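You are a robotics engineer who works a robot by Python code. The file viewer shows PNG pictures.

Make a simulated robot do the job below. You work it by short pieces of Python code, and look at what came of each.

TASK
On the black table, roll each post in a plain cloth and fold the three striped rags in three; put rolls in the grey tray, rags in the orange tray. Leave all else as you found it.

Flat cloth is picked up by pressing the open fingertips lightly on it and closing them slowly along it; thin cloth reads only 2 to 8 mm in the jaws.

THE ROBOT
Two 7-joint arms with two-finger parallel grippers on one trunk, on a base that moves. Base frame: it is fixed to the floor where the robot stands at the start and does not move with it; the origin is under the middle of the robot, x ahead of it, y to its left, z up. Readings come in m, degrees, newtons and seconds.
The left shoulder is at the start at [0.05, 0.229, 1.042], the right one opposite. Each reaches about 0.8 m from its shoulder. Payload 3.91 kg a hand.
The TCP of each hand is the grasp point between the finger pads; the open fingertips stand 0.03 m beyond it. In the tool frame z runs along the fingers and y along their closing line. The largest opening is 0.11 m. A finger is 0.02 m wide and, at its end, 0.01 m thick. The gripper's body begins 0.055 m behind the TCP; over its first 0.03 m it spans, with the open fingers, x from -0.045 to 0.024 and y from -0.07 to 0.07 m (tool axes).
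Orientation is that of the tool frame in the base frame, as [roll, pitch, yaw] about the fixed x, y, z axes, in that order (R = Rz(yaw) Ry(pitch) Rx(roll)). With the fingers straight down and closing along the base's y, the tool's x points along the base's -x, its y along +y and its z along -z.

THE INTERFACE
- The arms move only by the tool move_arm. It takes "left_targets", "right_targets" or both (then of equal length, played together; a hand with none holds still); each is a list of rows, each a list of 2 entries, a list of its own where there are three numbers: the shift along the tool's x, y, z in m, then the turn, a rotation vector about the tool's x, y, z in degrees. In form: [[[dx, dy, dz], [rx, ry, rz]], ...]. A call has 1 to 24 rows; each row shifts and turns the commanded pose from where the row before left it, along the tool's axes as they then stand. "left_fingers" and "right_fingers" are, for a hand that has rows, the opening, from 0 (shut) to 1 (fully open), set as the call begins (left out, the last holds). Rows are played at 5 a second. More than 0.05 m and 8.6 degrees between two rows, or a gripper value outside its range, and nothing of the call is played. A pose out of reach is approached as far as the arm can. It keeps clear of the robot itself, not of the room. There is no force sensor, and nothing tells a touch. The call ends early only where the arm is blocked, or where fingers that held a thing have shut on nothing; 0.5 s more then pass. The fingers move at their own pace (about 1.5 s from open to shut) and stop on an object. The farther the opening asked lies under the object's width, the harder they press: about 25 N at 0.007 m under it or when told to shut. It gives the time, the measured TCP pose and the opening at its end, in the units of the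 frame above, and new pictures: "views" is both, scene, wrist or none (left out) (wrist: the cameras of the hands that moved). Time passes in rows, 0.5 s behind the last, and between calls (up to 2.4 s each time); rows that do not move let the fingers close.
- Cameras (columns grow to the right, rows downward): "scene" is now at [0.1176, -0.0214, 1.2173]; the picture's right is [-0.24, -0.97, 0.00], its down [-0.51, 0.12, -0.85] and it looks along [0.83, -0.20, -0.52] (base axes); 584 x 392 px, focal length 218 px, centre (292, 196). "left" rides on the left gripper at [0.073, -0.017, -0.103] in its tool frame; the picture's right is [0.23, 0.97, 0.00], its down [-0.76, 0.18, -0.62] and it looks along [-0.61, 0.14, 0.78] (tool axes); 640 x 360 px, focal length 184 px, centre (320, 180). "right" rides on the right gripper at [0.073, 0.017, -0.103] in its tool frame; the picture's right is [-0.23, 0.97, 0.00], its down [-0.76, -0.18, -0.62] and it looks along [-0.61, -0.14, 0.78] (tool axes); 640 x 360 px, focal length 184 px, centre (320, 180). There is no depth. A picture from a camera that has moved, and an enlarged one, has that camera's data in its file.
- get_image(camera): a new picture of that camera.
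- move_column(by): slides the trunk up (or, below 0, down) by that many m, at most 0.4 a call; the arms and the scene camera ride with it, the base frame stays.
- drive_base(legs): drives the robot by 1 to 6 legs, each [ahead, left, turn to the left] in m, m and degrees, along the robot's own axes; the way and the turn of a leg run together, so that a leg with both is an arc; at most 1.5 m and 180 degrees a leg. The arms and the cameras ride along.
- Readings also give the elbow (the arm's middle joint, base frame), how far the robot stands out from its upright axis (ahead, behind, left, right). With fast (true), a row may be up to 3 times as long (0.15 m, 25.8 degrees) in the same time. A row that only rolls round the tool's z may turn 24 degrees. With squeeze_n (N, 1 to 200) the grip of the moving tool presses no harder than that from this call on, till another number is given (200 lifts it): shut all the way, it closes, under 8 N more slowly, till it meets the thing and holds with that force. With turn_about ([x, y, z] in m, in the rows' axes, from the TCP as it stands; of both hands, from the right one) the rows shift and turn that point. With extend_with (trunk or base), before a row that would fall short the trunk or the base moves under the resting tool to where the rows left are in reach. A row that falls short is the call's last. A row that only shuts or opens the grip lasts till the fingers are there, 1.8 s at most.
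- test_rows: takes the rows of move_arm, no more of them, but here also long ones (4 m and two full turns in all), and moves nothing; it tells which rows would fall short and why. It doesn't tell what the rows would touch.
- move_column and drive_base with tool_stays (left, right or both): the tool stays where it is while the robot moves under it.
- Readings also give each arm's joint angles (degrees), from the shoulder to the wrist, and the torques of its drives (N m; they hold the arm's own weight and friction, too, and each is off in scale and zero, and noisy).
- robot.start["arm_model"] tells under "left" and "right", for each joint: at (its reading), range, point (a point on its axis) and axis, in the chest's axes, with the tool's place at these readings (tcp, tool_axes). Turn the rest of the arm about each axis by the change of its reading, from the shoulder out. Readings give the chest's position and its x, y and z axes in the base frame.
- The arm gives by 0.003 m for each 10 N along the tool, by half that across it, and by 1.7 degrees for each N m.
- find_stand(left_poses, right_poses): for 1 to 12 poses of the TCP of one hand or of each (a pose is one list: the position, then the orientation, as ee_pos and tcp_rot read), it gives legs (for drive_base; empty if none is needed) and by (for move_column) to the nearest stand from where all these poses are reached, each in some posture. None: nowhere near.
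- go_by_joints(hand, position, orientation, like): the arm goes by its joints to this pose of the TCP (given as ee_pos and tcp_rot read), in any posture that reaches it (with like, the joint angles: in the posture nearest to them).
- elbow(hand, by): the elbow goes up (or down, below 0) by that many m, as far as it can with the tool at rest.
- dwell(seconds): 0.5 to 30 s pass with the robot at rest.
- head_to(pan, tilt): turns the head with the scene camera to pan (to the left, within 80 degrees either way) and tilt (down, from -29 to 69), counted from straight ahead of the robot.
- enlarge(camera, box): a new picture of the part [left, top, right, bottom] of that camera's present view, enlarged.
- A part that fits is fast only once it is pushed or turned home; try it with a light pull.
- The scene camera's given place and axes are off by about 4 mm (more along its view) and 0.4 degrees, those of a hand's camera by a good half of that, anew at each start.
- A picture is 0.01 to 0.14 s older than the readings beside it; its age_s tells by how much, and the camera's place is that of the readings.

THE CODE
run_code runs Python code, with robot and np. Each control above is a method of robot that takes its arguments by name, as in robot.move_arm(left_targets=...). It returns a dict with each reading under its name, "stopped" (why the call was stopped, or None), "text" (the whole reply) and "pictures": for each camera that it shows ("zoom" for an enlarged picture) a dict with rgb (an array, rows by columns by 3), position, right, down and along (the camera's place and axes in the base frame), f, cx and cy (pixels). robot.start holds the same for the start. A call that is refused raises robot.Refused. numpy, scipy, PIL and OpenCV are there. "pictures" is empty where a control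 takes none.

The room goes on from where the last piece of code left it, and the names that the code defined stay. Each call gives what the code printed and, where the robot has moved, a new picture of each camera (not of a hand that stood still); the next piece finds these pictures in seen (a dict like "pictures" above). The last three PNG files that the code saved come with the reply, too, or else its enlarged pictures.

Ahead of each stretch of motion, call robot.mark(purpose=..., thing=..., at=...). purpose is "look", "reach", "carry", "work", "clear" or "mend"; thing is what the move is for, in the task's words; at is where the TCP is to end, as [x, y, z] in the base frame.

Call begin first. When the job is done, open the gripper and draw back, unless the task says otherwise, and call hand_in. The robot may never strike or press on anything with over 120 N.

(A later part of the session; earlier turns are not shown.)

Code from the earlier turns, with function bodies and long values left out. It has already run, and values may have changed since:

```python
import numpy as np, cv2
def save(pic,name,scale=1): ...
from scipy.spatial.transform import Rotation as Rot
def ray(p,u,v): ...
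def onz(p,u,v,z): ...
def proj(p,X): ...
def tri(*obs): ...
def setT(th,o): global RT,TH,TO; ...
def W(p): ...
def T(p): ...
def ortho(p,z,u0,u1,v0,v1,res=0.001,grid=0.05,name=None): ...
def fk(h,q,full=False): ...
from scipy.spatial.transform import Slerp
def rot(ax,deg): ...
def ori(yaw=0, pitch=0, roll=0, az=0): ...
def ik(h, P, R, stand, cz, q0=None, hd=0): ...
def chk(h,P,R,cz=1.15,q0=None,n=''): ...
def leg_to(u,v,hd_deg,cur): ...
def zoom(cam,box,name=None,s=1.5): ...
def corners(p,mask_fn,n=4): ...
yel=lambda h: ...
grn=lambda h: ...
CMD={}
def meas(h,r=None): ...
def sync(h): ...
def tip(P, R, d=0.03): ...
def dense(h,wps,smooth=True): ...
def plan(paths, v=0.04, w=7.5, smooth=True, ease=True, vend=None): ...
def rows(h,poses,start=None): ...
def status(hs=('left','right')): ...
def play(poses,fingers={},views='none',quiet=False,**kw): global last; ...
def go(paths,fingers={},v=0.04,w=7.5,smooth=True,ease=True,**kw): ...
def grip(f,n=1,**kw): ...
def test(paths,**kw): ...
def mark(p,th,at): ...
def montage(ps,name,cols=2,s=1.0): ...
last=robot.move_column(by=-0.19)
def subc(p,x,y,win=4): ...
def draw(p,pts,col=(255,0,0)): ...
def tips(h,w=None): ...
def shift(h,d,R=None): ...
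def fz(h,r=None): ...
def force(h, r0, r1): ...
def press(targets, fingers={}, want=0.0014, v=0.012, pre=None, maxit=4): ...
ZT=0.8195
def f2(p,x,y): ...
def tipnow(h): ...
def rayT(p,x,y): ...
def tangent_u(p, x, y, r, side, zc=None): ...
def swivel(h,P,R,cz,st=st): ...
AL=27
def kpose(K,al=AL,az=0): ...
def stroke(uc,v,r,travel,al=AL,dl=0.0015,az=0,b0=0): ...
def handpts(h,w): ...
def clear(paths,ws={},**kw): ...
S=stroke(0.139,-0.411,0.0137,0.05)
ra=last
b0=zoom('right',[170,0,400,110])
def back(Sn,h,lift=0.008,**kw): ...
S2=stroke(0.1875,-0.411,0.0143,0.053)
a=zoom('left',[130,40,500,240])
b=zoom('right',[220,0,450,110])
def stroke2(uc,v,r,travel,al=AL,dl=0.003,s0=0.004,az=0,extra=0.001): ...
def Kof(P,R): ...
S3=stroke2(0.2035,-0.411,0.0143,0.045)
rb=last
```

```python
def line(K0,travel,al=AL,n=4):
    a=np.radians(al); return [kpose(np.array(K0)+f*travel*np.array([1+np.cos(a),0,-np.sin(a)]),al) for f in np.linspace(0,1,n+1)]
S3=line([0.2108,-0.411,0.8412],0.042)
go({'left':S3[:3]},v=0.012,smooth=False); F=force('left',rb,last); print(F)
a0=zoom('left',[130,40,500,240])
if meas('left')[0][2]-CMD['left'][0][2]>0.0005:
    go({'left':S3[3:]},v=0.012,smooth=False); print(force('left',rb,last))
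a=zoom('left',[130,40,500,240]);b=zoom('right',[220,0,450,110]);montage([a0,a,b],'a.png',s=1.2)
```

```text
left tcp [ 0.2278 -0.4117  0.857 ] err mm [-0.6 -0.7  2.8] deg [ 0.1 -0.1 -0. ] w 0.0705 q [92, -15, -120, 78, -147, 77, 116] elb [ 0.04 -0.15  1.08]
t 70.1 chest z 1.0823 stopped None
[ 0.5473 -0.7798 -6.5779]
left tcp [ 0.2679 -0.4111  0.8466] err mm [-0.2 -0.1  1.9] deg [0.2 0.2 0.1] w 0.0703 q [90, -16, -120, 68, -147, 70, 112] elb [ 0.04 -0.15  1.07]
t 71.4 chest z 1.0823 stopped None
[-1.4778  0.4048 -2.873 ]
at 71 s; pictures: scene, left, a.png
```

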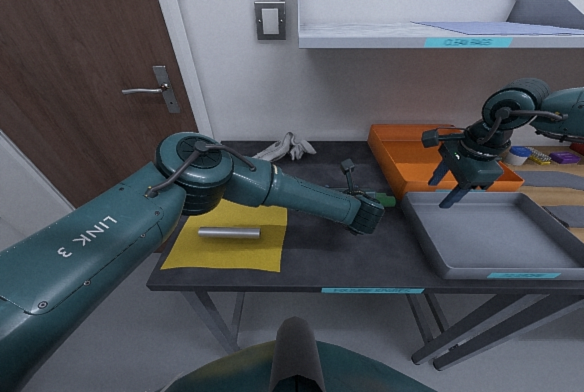

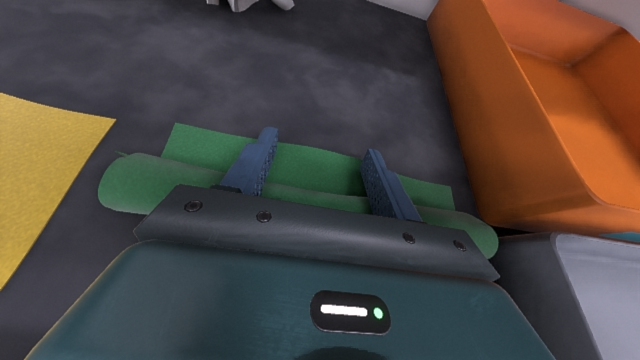

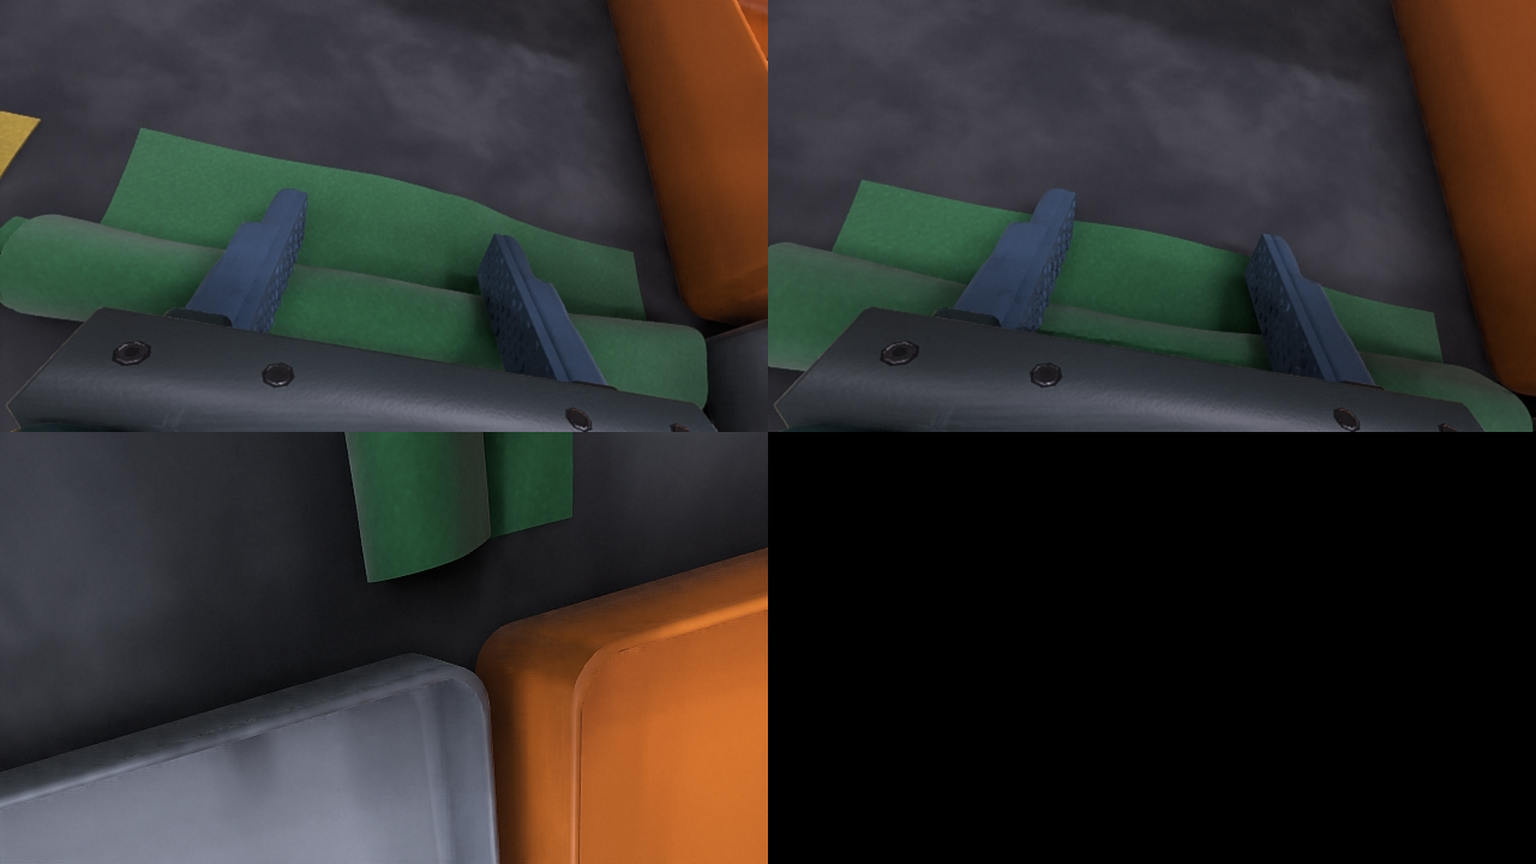

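```python
S4=line([0.2525,-0.411,0.8416],0.043)
back(S4,'left',lift=0.011)
a=zoom('left',[110,60,500,260]);b=zoom('right',[240,0,470,110]);montage([a,b],'a.png',s=1.2)
ortho(a,ZT+0.015,0.18,0.34,-0.57,-0.27,res=0.0004,grid=0.02,name='b.png');
```

```text
left tcp [ 0.2297 -0.4109  0.8758] err mm [-0.6  0.1  0.7] deg [-0.   0.2  0.1] w 0.0705 q [94, -14, -118, 79, -145, 77, 115] elb [ 0.04 -0.14  1.1 ]
t 72.6 chest z 1.0841 stopped None
at 73 s; pictures: scene, left, a.png, b.png
```

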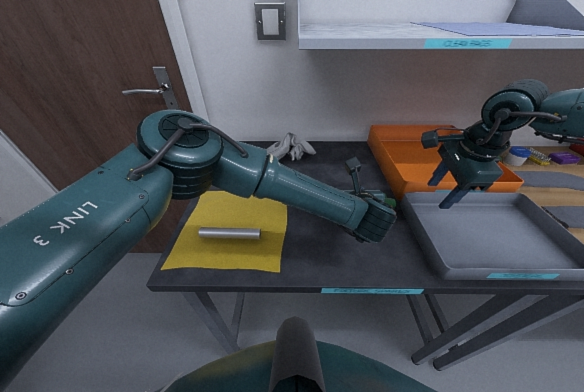

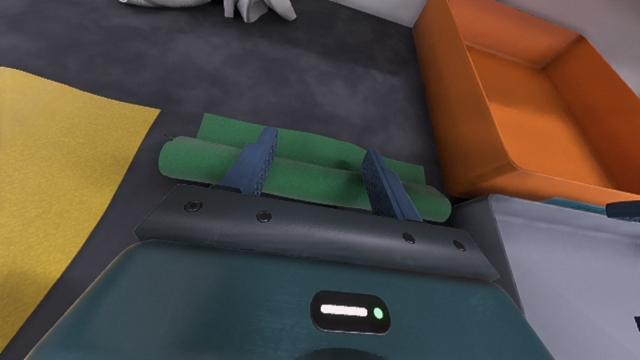

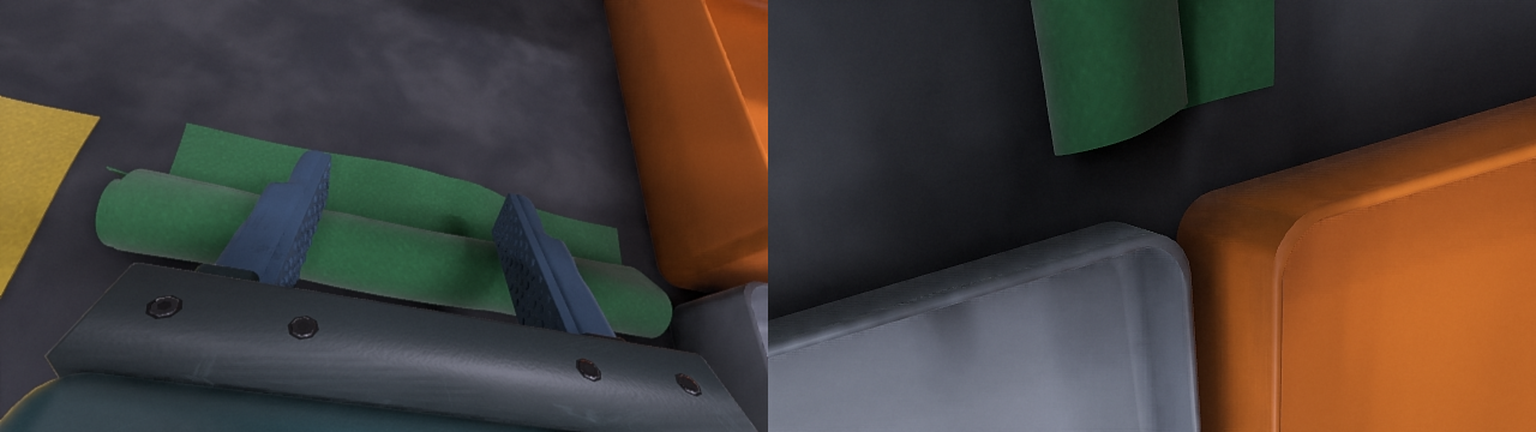

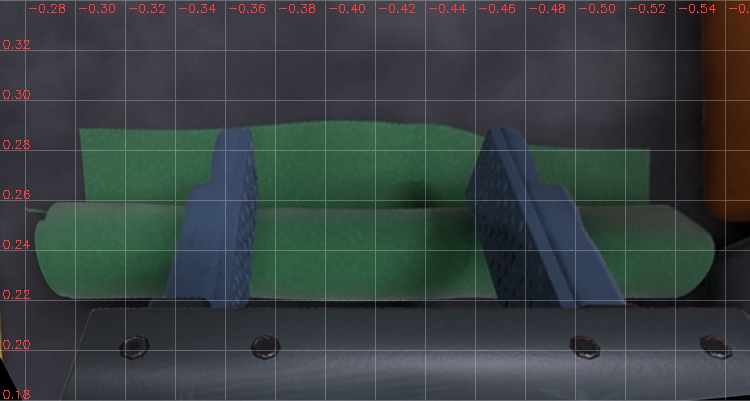

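```python
S4=line([0.2490,-0.411,0.8418],0.048,al=25)
mark('work','roll the post in the green cloth',S4[-1][0])
rb=last
go({'left':S4[:3]},v=0.012,smooth=False); print(force('left',rb,last))
if meas('left')[0][2]-CMD['left'][0][2]>0.001:
    go({'left':S4[3:]},v=0.012,smooth=False); print(force('left',rb,last))
    P,R=CMD['left']
    mark('clear','the green roll',P+[-0.03,0,0.04])
    go({'left':[(P+R[:,0]*0.01,R),(P+[-0.03,0.0,0.04],R)]},v=[0.01,0.025])
a=zoom('left',[110,60,500,260]);b=zoom('right',[290,0,520,110]);montage([a,b],'a.png',s=1.2)
ortho(a,ZT+0.015,0.22,0.38,-0.57,-0.27,res=0.0004,grid=0.02,name='b.png');
```

```text
left tcp [ 0.2718 -0.411   0.8556] err mm [-0.  -0.   2.2] deg [ 0.2 -0.2  0.1] w 0.0705 q [90, -16, -121, 68, -149, 70, 113] elb [ 0.03 -0.15  1.07]
t 74.2 chest z 1.0841 stopped None
[ 1.9496 -2.0935 -5.3883]
left tcp [ 0.317  -0.4108  0.8453] err mm [-0.6  0.2  2. ] deg [ 0.1 -0.  -0. ] w 0.0705 q [86, -18, -122, 53, -149, 61, 107] elb [ 0.03 -0.17  1.05]
t 75.7 chest z 1.0841 stopped None
[ 0.3999 -2.1112 -4.1063]
left tcp [ 0.2871 -0.4109  0.8837] err mm [-0.4  0.1  0.4] deg [-0.2 -0.  -0.1] w 0.0705 q [94, -15, -120, 67, -146, 68, 110] elb [ 0.04 -0.15  1.09]
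t 77.0 chest z 1.0832 stopped None
at 77 s; pictures: scene, left, a.png, b.png
```

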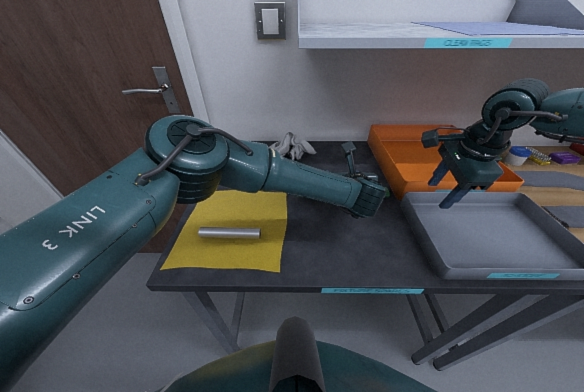

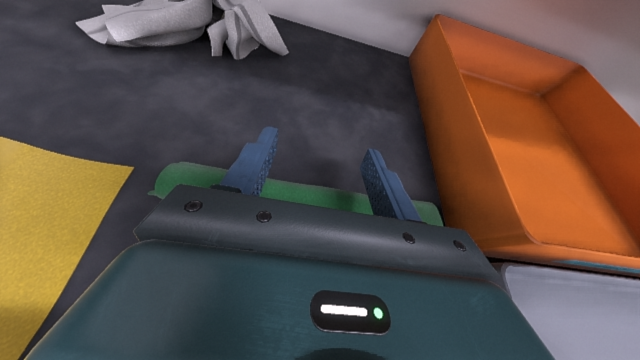

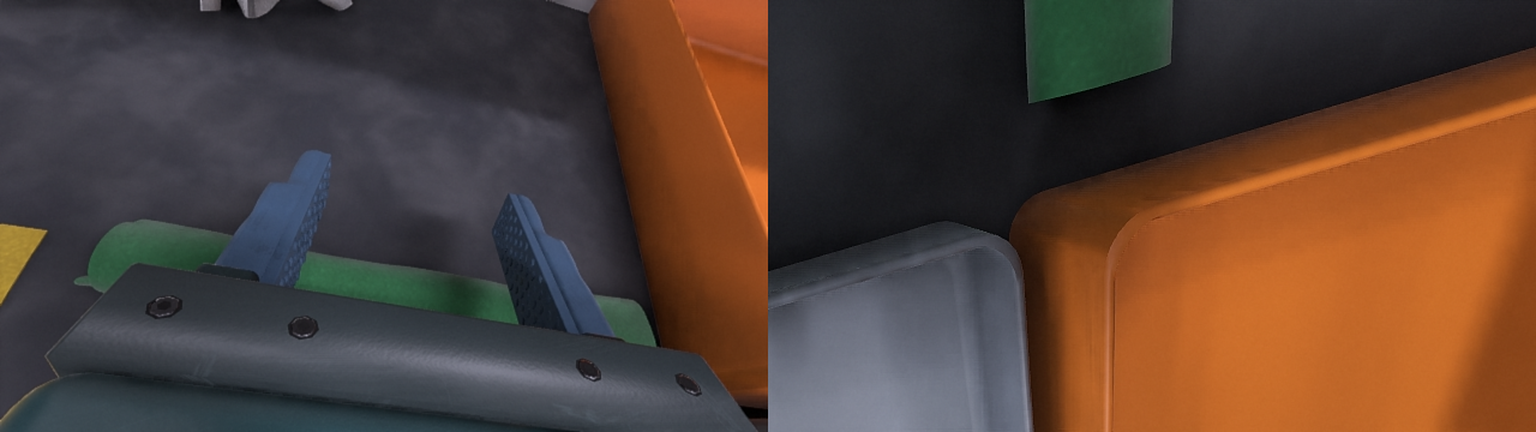

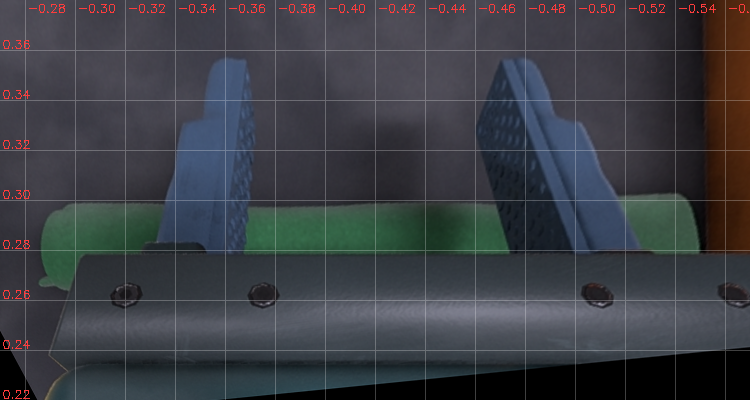

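```python
def mid(Ra,Rb,f): return Slerp([0,1],Rot.from_matrix([Ra,Rb]))(f).as_matrix()
RLp=ori(90,0,-10); RRp=ori(-90,0,10); RG=ori(-90,12,0)
R1=mid(CMD['left'][1],RLp,0.4)
paths={'left':[(tip([0.21,-0.26,0.89],R1),R1),(tip([0.066,-0.031,0.848],RLp),RLp)],
       'right':[([0.19,-0.58,0.93],RG),(tip([0.276,-0.414,0.866],RG),RG)]}
clear(paths,{'left':0.03,'right':0.048}); test(paths)
mark('reach','the green roll',tip([0.283,-0.414,0.829],RG))
go(paths,{'left':0.03,'right':0.048})
a=zoom('right',[170,0,470,200]);c=zoom('scene',[270,150,430,240]);montage([draw(a,tips('right')),c],'a.png',s=1.2)
ortho(a,ZT+0.015,0.22,0.38,-0.57,-0.3,res=0.0004,grid=0.02,name='b.png');
```

```text
left lowest tip 0.846 body 0.871 highest under shelf 0.897 max u 0.310
right lowest tip 0.859 body 0.935 highest under shelf 1.093 max u 0.327
rows 15 hand gap 0.087
15 rows: every row is in reach
left tcp [ 0.0644 -0.0268  0.8774] err mm [-1.6 -1.1 -0.1] deg [ 0.  -0.2  0.2] w 0.0305 q [117, 66, -124, 122, -80, 68, -40] elb [-0.13  0.23  1.14]
right tcp [ 0.269  -0.4136  0.8949] err mm [-0.7  0.4 -0.4] deg [-0.3  0.2 -0. ] w 0.0478 q [106, 25, -115, 79, -82, 68, -38] elb [ 0.03 -0.62  1.15]
t 80.3 chest z 1.0817 stopped None
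at 80 s; pictures: scene, right, left, a.png, b.png
```

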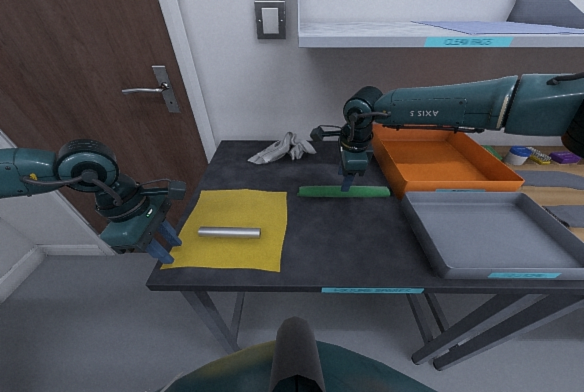

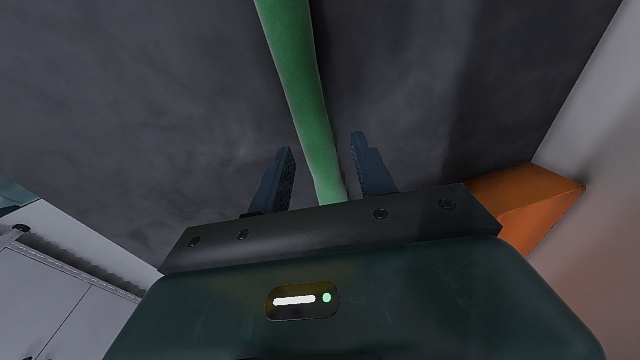

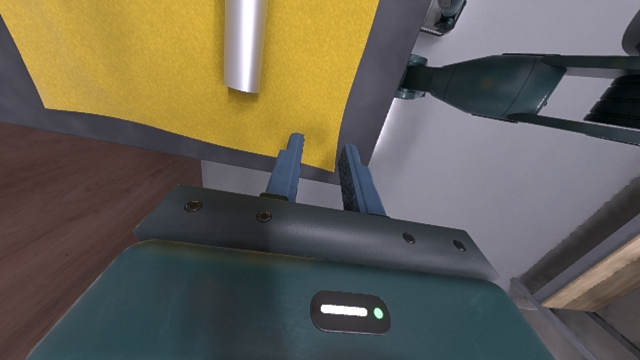

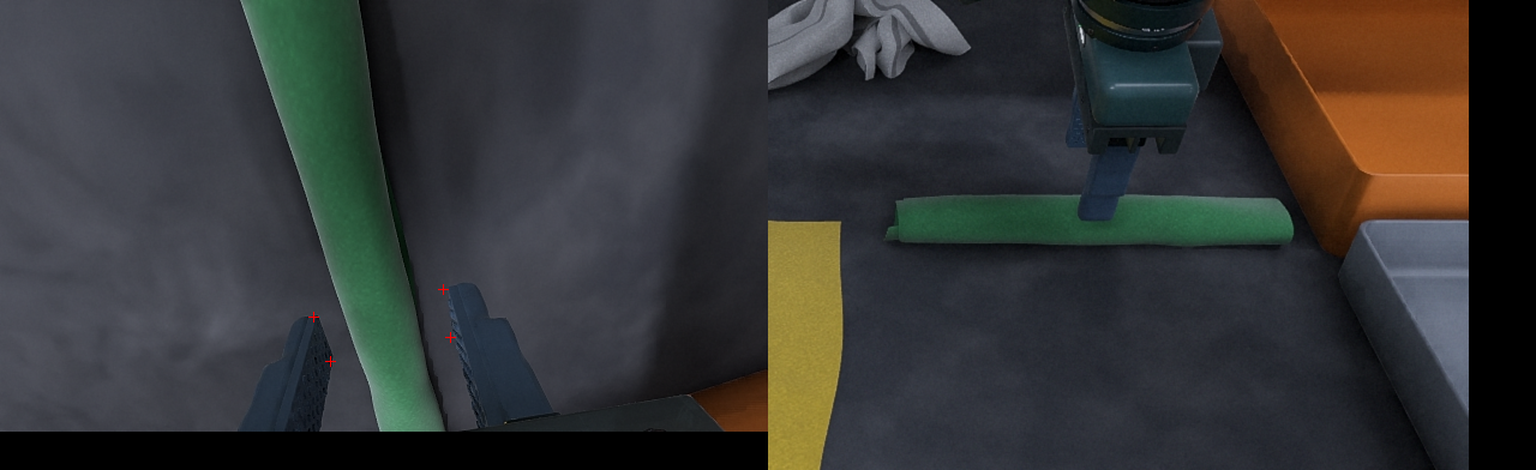

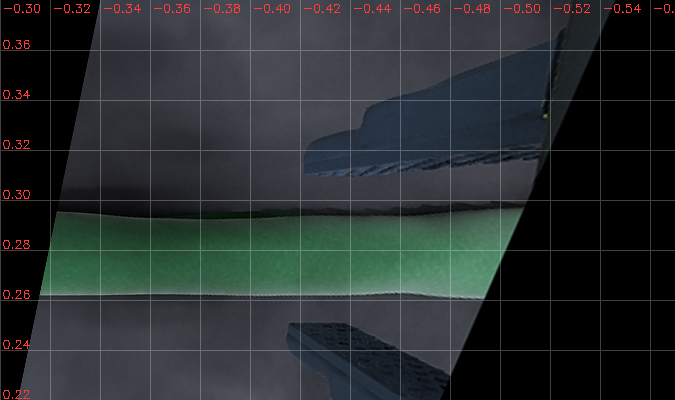

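```python
G=tip([0.2788,-0.414,0.829],RG)
go({'right':[(G,RG)]},v=0.015)
grip({'right':0.015})
RT1=ori(-90,-10,0)
path=[(G+[-0.008,0,0.03],RG),(tip([0.19,-0.45,0.90],ori(-90,6)),ori(-90,6)),(tip([0.16,-0.62,0.905],ori(-90,-3)),ori(-90,-3)),(tip([0.172,-0.724,0.895],ori(-90,-8)),ori(-90,-8))]
clear({'right':path}); test({'right':path})
if last['right_grip_width']>0.024:
    mark('carry','the green roll to the grey tray',tip([0.14,-0.724,0.833],RT1))
    go({'right':path},v=[0.02,0.035,0.04,0.035])
a=zoom('right',[170,0,470,200]);c=zoom('scene',[380,150,584,290]);montage([draw(a,tips('right')),c],'a.png',s=1.2)
```

```text
right tcp [ 0.2715 -0.4139  0.8579] err mm [-1.   0.1 -0.4] deg [-0.2  0.1 -0. ] w 0.0478 q [102, 24, -118, 78, -84, 64, -37] elb [ 0.03 -0.62  1.14]
t 81.5 chest z 1.0826 stopped None
right tcp [ 0.2716 -0.4137  0.8583] err mm [-1.   0.3 -0. ] deg [-0.2  0.  -0. ] w 0.028 q [102, 24, -118, 78, -84, 64, -37] elb [ 0.03 -0.62  1.14]
t 82.8 chest z 1.0826 stopped None
right lowest tip 0.845 body 0.919 highest under shelf 1.075 max u 0.325
rows 12 hand gap 0.241
12 rows: every row is in reach
right tcp [ 0.1753 -0.7243  0.9249] err mm [-0.8 -0.3  0.2] deg [-0. -0. -0.] w 0.0278 q [115, 60, -122, 76, -74, 91, -78] elb [-0.09 -0.77  1.14]
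t 86.5 chest z 1.0821 stopped None
at 87 s; pictures: scene, right, a.png
```

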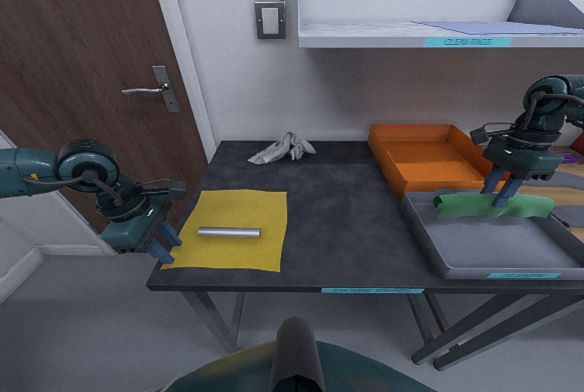

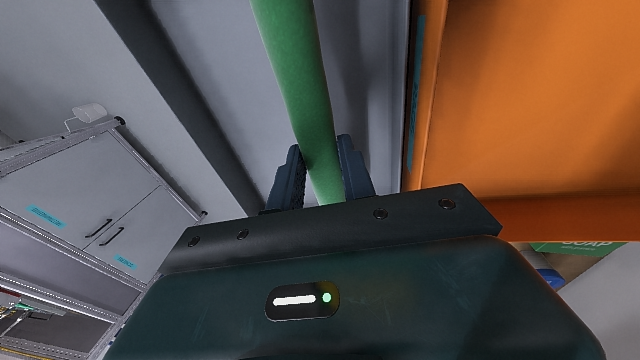

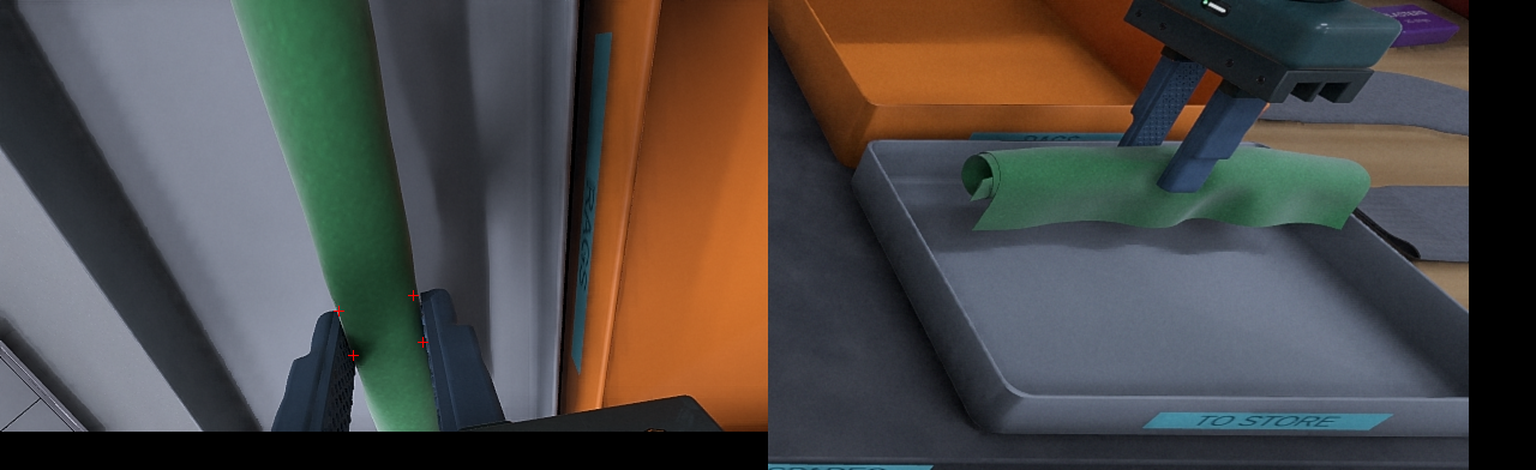

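```python
RT1=ori(-90,-8,0)
path=[(tip(p,RT1),RT1) for p in ([0.185,-0.724,0.862],[0.172,-0.724,0.848],[0.152,-0.724,0.839],[0.138,-0.724,0.8345])]
rb=last
mark('carry','the green roll to the grey tray',tip([0.138,-0.724,0.832],RT1))
go({'right':path},v=[0.015,0.01,0.01,0.008]); print(force('right',rb,last))
for i in range(3):
    if meas('right')[0][2]-CMD['right'][0][2]>0.0008: break
    play({'right':[shift('right',[0,0,-0.002])]}); print(force('right',rb,last))
a=zoom('right',[170,0,470,200]);c=zoom('scene',[400,180,584,290]);montage([a,c],'a.png',s=1.2)
```

```text
right tcp [ 0.142  -0.7236  0.8639] err mm [-0.1  0.4 -0.3] deg [ 0.1 -0.1 -0. ] w 0.0278 q [110, 66, -123, 85, -78, 84, -74] elb [-0.12 -0.79  1.12]
t 88.8 chest z 1.0821 stopped None
[-1.9543  0.9743 -1.2217]
right tcp [ 0.1422 -0.7236  0.8635] err mm [0.  0.4 1.3] deg [ 0.1 -0.1 -0. ] w 0.0278 q [110, 66, -123, 85, -78, 84, -74] elb [-0.12 -0.79  1.12]
t 89.1 chest z 1.0822 stopped None
[ 0.649   1.5968 -6.1019]
at 89 s; pictures: scene, right, a.png
```

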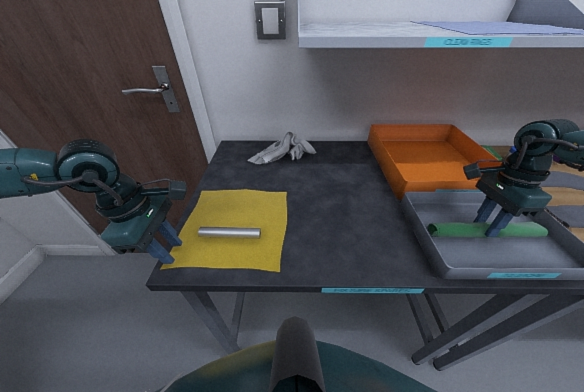

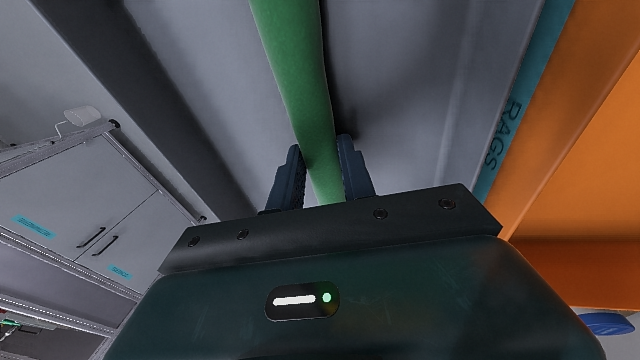

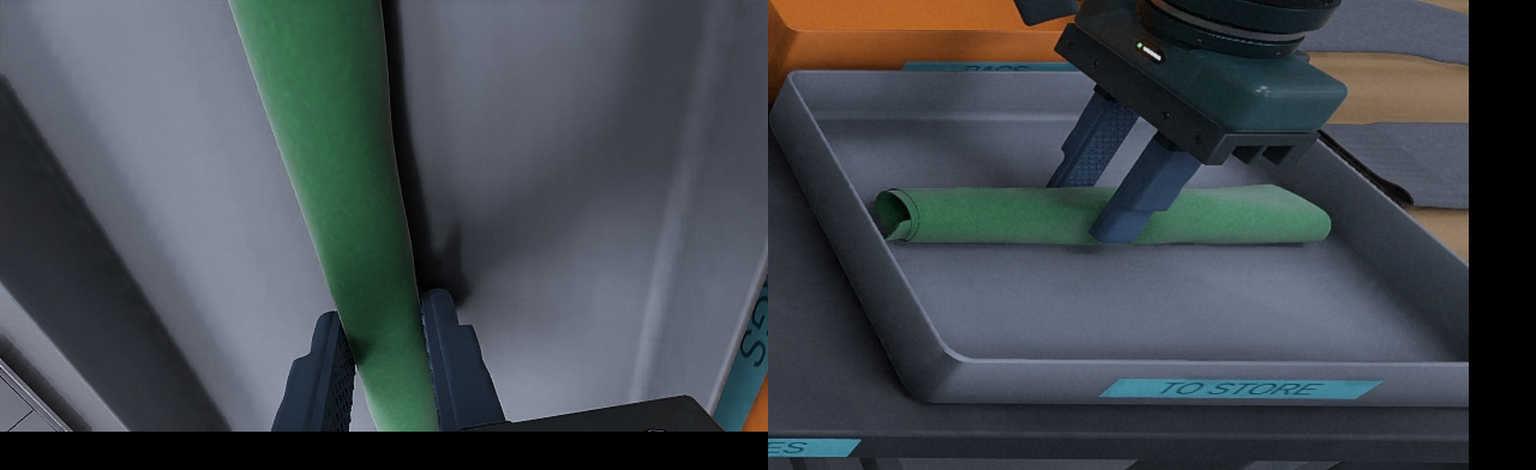

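```python
path=[shift('right',[0.003,0,0.025]),(tip([0.135,-0.67,0.89],ori(-90,-5,2)),ori(-90,-5,2)),(tip([0.08,-0.42,0.885],RRp),RRp),(tip([0.062,-0.231,0.848],RRp),RRp)]
clear({'right':path}); test({'right':path})
mark('clear','the green roll',path[1][0])
play({'right':[shift('right',[0,0,0.001])]*2},{'right':0.044},quiet=True)
go({'right':path[:2]},v=[0.015,0.035],quiet=True,ease=False)
mark('reach','the near edge of the yellow cloth',tip([0.062,-0.231,ZT],RRp))
go({'right':path[2:]},{'right':0.03},v=0.045,views='wrist')
pR=last['pictures']['right'];pL=robot.get_image(camera='left')['pictures']['left']
zoom('scene',[400,180,584,290],'a.png',1.3)
ortho(pL,ZT,0.0,0.18,-0.15,0.03,res=0.0003,grid=0.02,name='b.png');ortho(pR,ZT,0.0,0.18,-0.3,-0.12,res=0.0003,grid=0.02,name='c.png');
```

```text
right lowest tip 0.846 body 0.924 highest under shelf None max u 0.230
rows 15 hand gap 0.044
15 rows: every row is in reach
right tcp [ 0.0619 -0.237   0.8767] err mm [-0.1 -0.8 -0.8] deg [-0.1 -0.2 -0.1] w 0.0297 q [105, 12, -109, 106, -80, 62, 0] elb [ 0.04 -0.55  1.16]
t 94.7 chest z 1.0818 stopped None
at 95 s; pictures: scene, right, a.png, b.png, c.png
```

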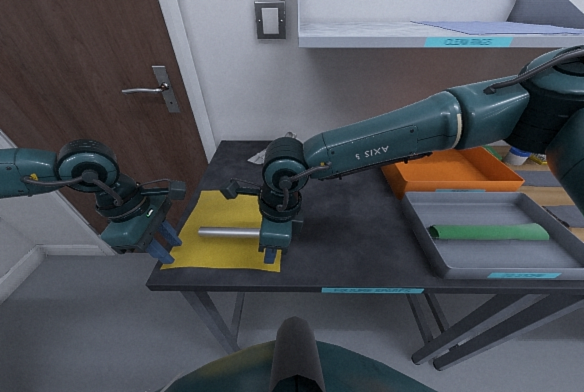

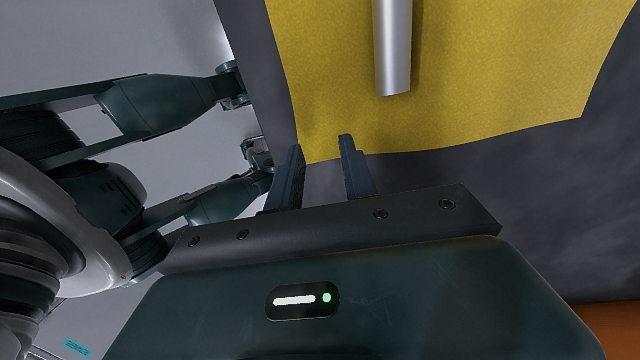

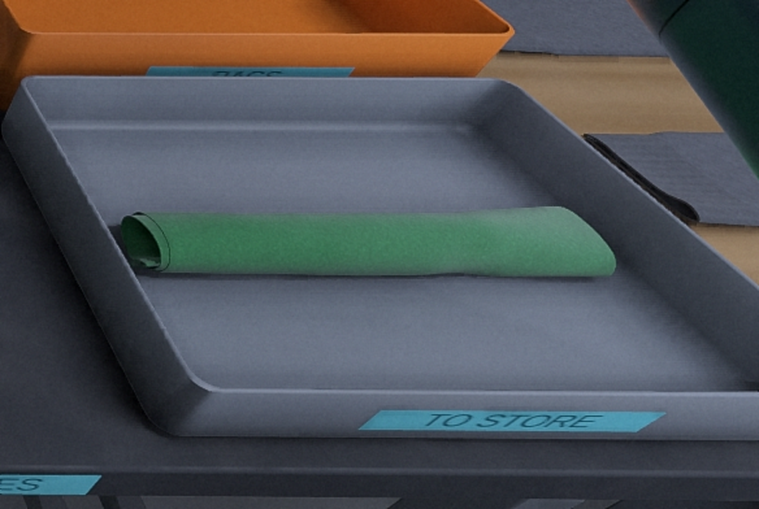

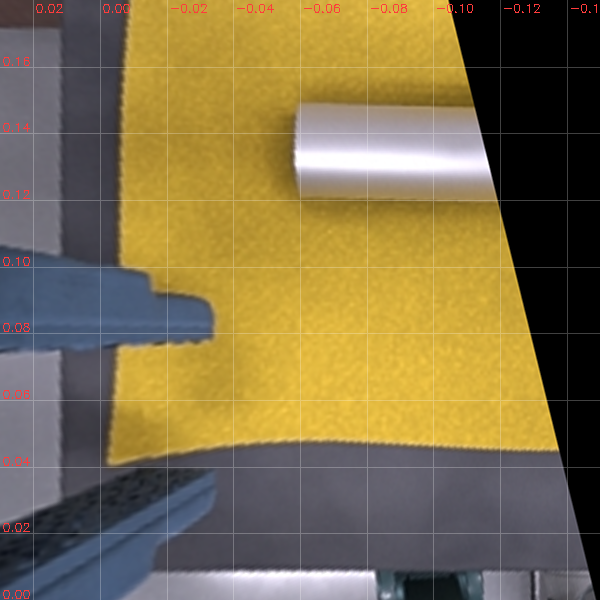

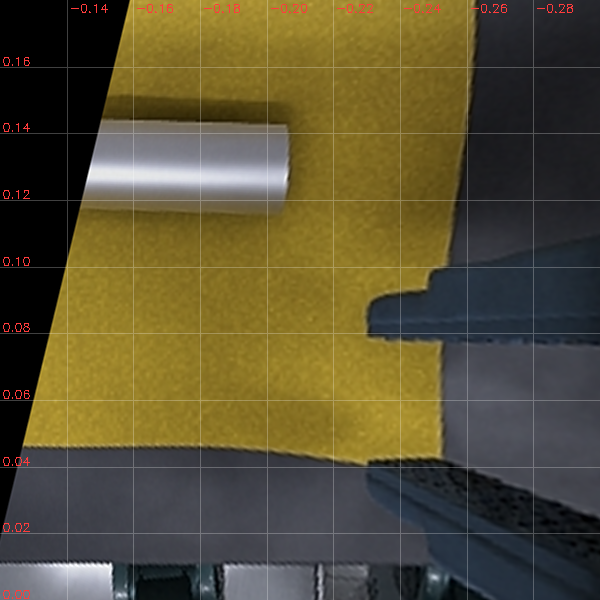

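```python
mark('reach','the near edge of the yellow cloth',tip([0.064,-0.228,ZT],RRp))
press({'left':([0.0705,-0.031,0.8202],RLp),'right':([0.0645,-0.2285,0.8197],RRp)},{'left':0.03,'right':0.03},want=0.0016)
mark('work','the near edge of the yellow cloth',tip([0.076,-0.228,ZT],RRp))
ps={h:[shift(h,[d,0,0]) for d in (0.003,0.006,0.009,0.010,0.010)] for h in CMD}
play(ps,{'left':0,'right':0},squeeze_n=7,quiet=True)
play({h:[shift(h,[0,0,0.001])]*2 for h in CMD},{'left':0,'right':0},squeeze_n=25)
a=zoom('left',[230,80,410,200]);b=zoom('right',[230,80,410,200]);montage([a,b],'a.png',s=1.2)
```

```text
{'left': (np.float64(1.7), [-0.1, 0.8, -2.6], 0.8218), 'right': (np.float64(1.2), [-0.3, 0.7, -4.8], 0.8209)}
{'left': (np.float64(1.8), [-2.0, 2.5, -2.7], 0.822), 'right': (np.float64(1.6), [-0.1, 1.2, -5.6], 0.8209)}
left tcp [ 0.0792 -0.0269  0.8515] err mm [-1.3 -1.1  0.8] deg [-0.2 -0.   0.1] w 0.002 q [108, 64, -120, 118, -83, 66, -41] elb [-0.12  0.22  1.12]
right tcp [ 0.0743 -0.2338  0.8504] err mm [-0.2 -0.1  0.6] deg [ 0.1 -0.1  0.2] w 0.0018 q [102, 11, -111, 102, -82, 60, -2] elb [ 0.05 -0.55  1.14]
t 98.7 chest z 1.0835 stopped None
at 99 s; pictures: scene, right, left, a.png
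```

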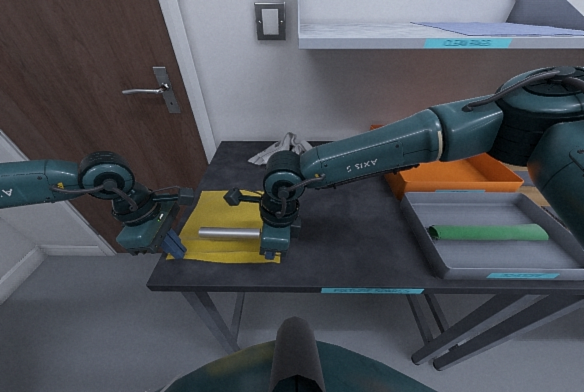

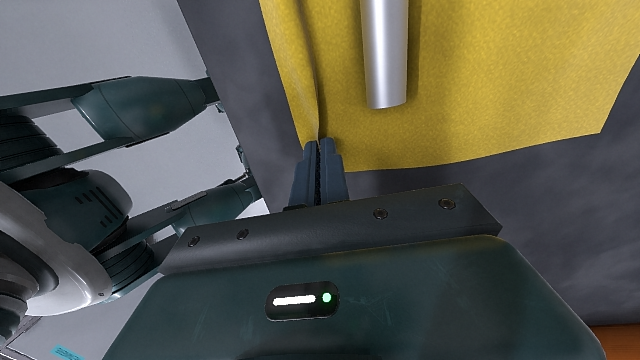

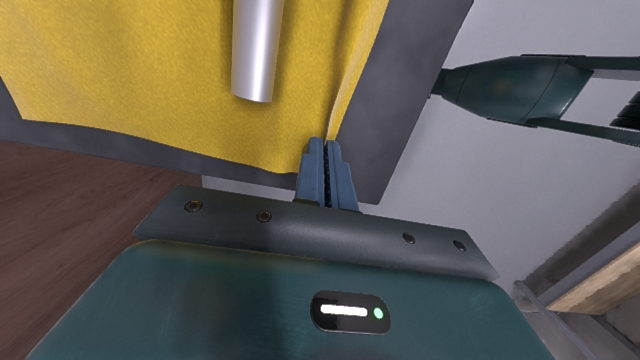

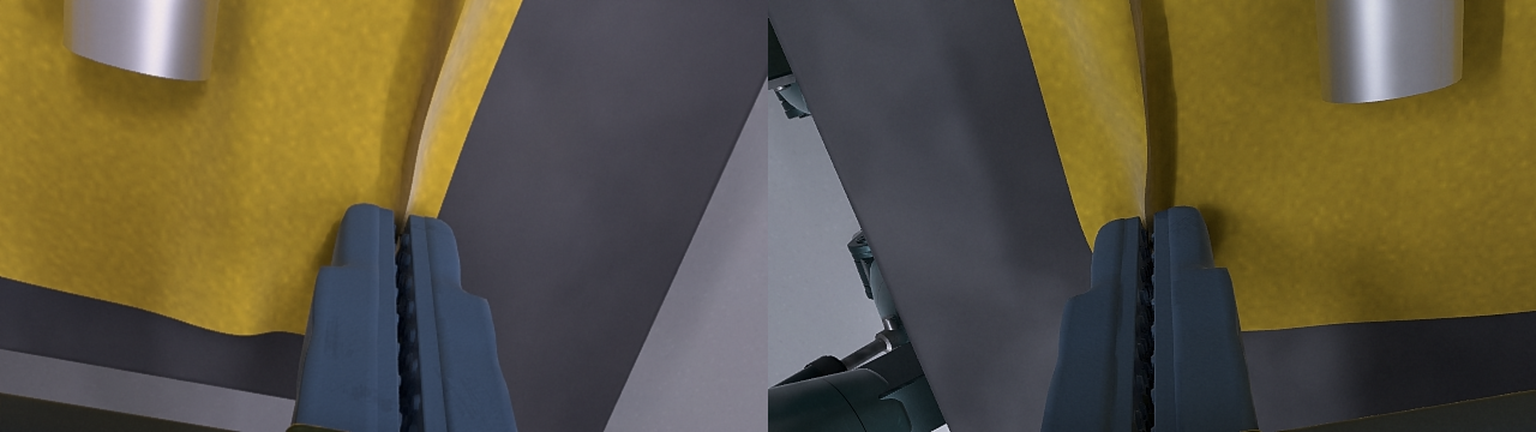

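```python
uL=(tangent_u(a,66/1.2,20/1.2,0.0125,1)[0]+tangent_u(a,218/1.2,20/1.2,0.0125,-1)[0])/2+0.002
uR=(tangent_u(b,(1463-768)/1.2,40/1.2,0.0125,1)[0]+tangent_u(b,(1320-768)/1.2,40/1.2,0.0125,-1)[0])/2-0.002
print(uL,uR)
dL=uL-0.134; dR=uR-0.132
vL=tipnow('left')[1]; vR=tipnow('right')[1]
arc=[(0.085,0.832,0),(0.096,0.852,-4),(0.118,0.864,-11),(0.139,0.858,-19),(0.151,0.845,-24),(0.156,0.837,-25)]
pl=[];pr=[]
for k,(u,z,pt) in enumerate(arc):
    ro=10-3*(k+1)/len(arc)
    R=ori(90,pt,-ro); pl.append((tip([u+dL,vL+0.0004*k,z],R),R))
    R=ori(-90,pt,ro); pr.append((tip([u-0.002+dR,vR-0.0004*k,z],R),R))
test({'left':pl,'right':pr})
assert abs(dL)<0.015 and abs(dR)<0.015
mark('work','the yellow cloth over the post',pr[-1][0])
go({'left':pl,'right':pr},v=0.012,w=4)
mark('clear','the yellow cloth',shift('right',[0.02,0,0.03])[0])
play({h:[shift(h,d) for d in ([0,0,0],[0.002,0,0],[0.008,0,0.001],[0.015,0,0.008],[0.019,0,0.022],[0.02,0,0.03])] for h in CMD},{'left':0.024,'right':0.024},squeeze_n=200)
a=zoom('left',[200,0,470,180]);b=zoom('right',[170,0,440,180]);c=zoom('scene',[160,180,310,260]);montage([a,b,c],'a.png',s=1.2)
```

```text
0.13231148149698518 0.12395010319895636
5 rows: every row is in reach
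left tcp [ 0.1656 -0.0275  0.8645] err mm [-1.4 -1.9  0.5] deg [-0.4  0.3  0.4] w 0.002 q [100, 38, -117, 74, -57, 91, -63] elb [-0.01  0.13  1.12]
right tcp [ 0.1578 -0.2328  0.8633] err mm [-0.8  1.  -0.7] deg [0.6 0.1 0. ] w 0.0018 q [91, 0, -103, 56, -57, 89, -39] elb [ 0.05 -0.49  1.08]
t 101.4 chest z 1.0817 stopped None
left tcp [ 0.1858 -0.0262  0.8938] err mm [-1.2 -0.5 -0.2] deg [ 0.  -0.2  0.3] w 0.024 q [102, 36, -116, 68, -56, 96, -64] elb [-0.    0.12  1.13]
right tcp [ 0.1782 -0.2338  0.8931] err mm [-0.4  0.  -0.9] deg [ 0.1  0.  -0. ] w 0.0238 q [93, -3, -101, 47, -56, 95, -42] elb [ 0.05 -0.47  1.09]
t 103.4 chest z 1.0817 stopped None
at 103 s; pictures: scene, right, left, a.png
```

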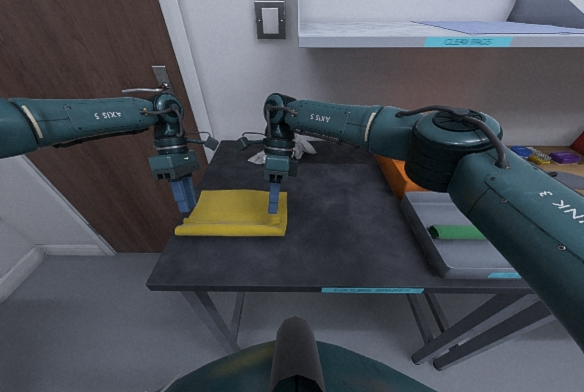

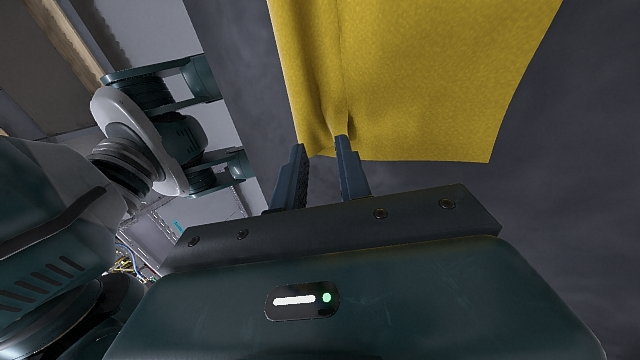

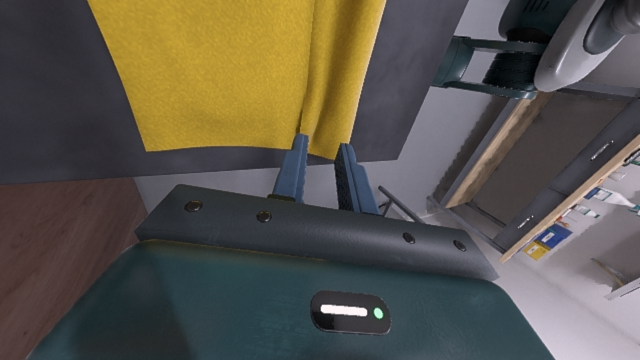

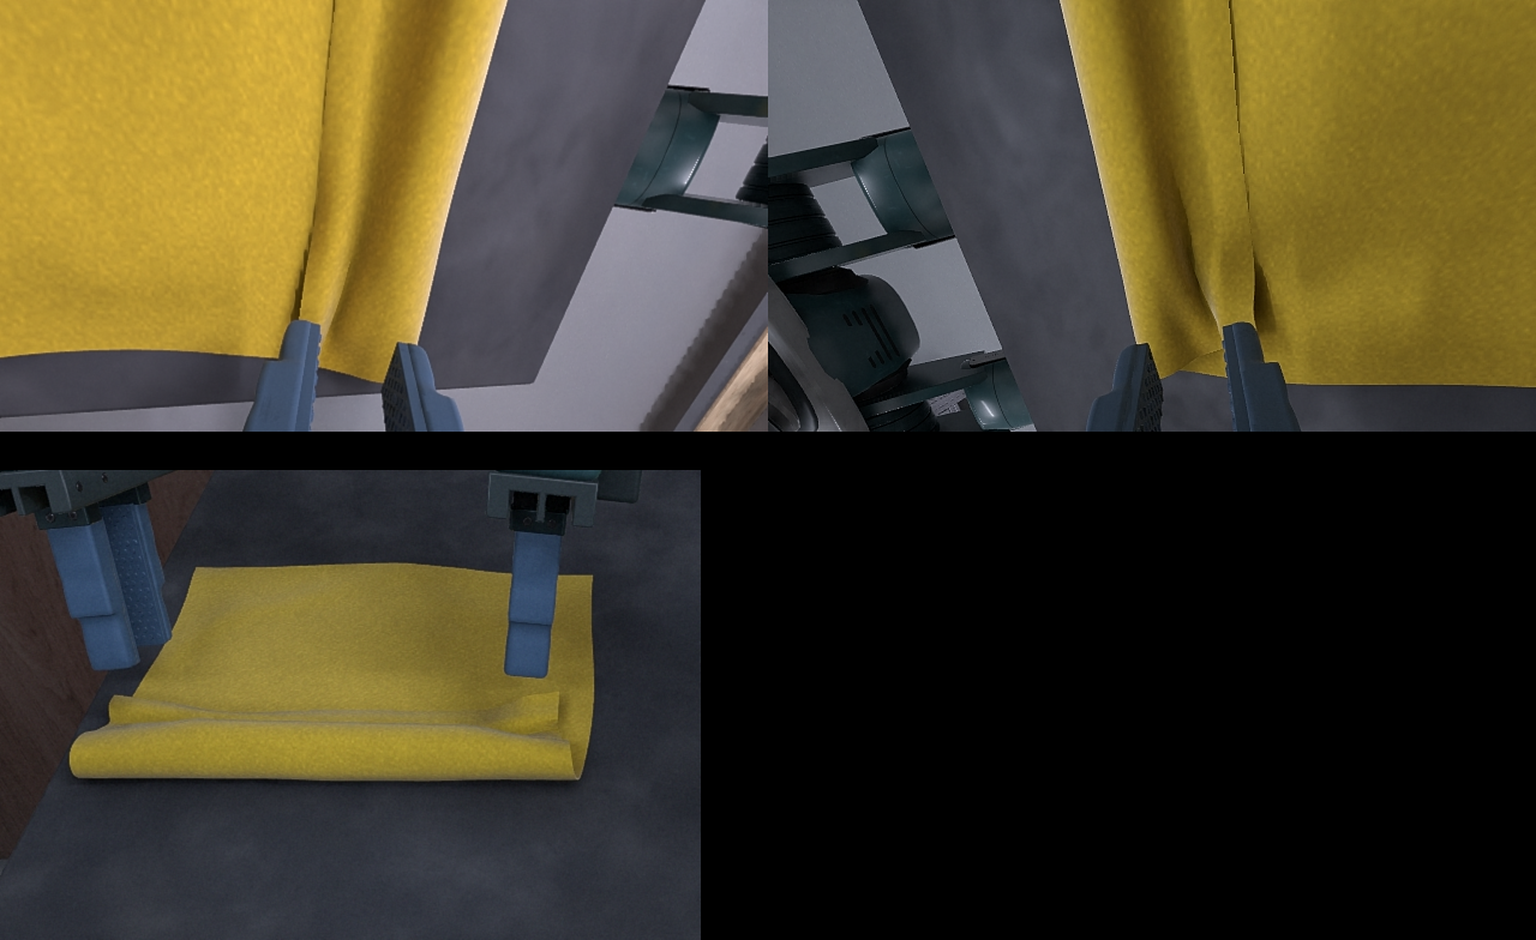

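```python
print('back L',tangent_u(a,445/1.2,230/1.2,0.0137,-1),tangent_u(a,495/1.2,30/1.2,0.0137,-1),'back R',tangent_u(b,(1112-768)/1.2,230/1.2,0.0137,-1),tangent_u(b,(1068-768)/1.2,30/1.2,0.0137,-1),'scene',tangent_u(c,350/1.2,(781-470)/1.2,0.0137,-1))
zoom('left',[490,120,640,310],'b.png',2);zoom('left',[495,205,585,270],'c.png',2);
```

```text
back L (np.float64(0.13880461178660156), np.float64(-0.06951817907528343)) (np.float64(0.14070828670376395), np.float64(-0.1299492665963206)) back R (np.float64(0.1421708603487447), np.float64(-0.1908782889461558)) (np.float64(0.14403647538736353), np.float64(-0.132309336857176)) scene (np.float64(0.1342473538085536), np.float64(-0.14754800931173934))
at 103 s; pictures: b.png, c.png
```

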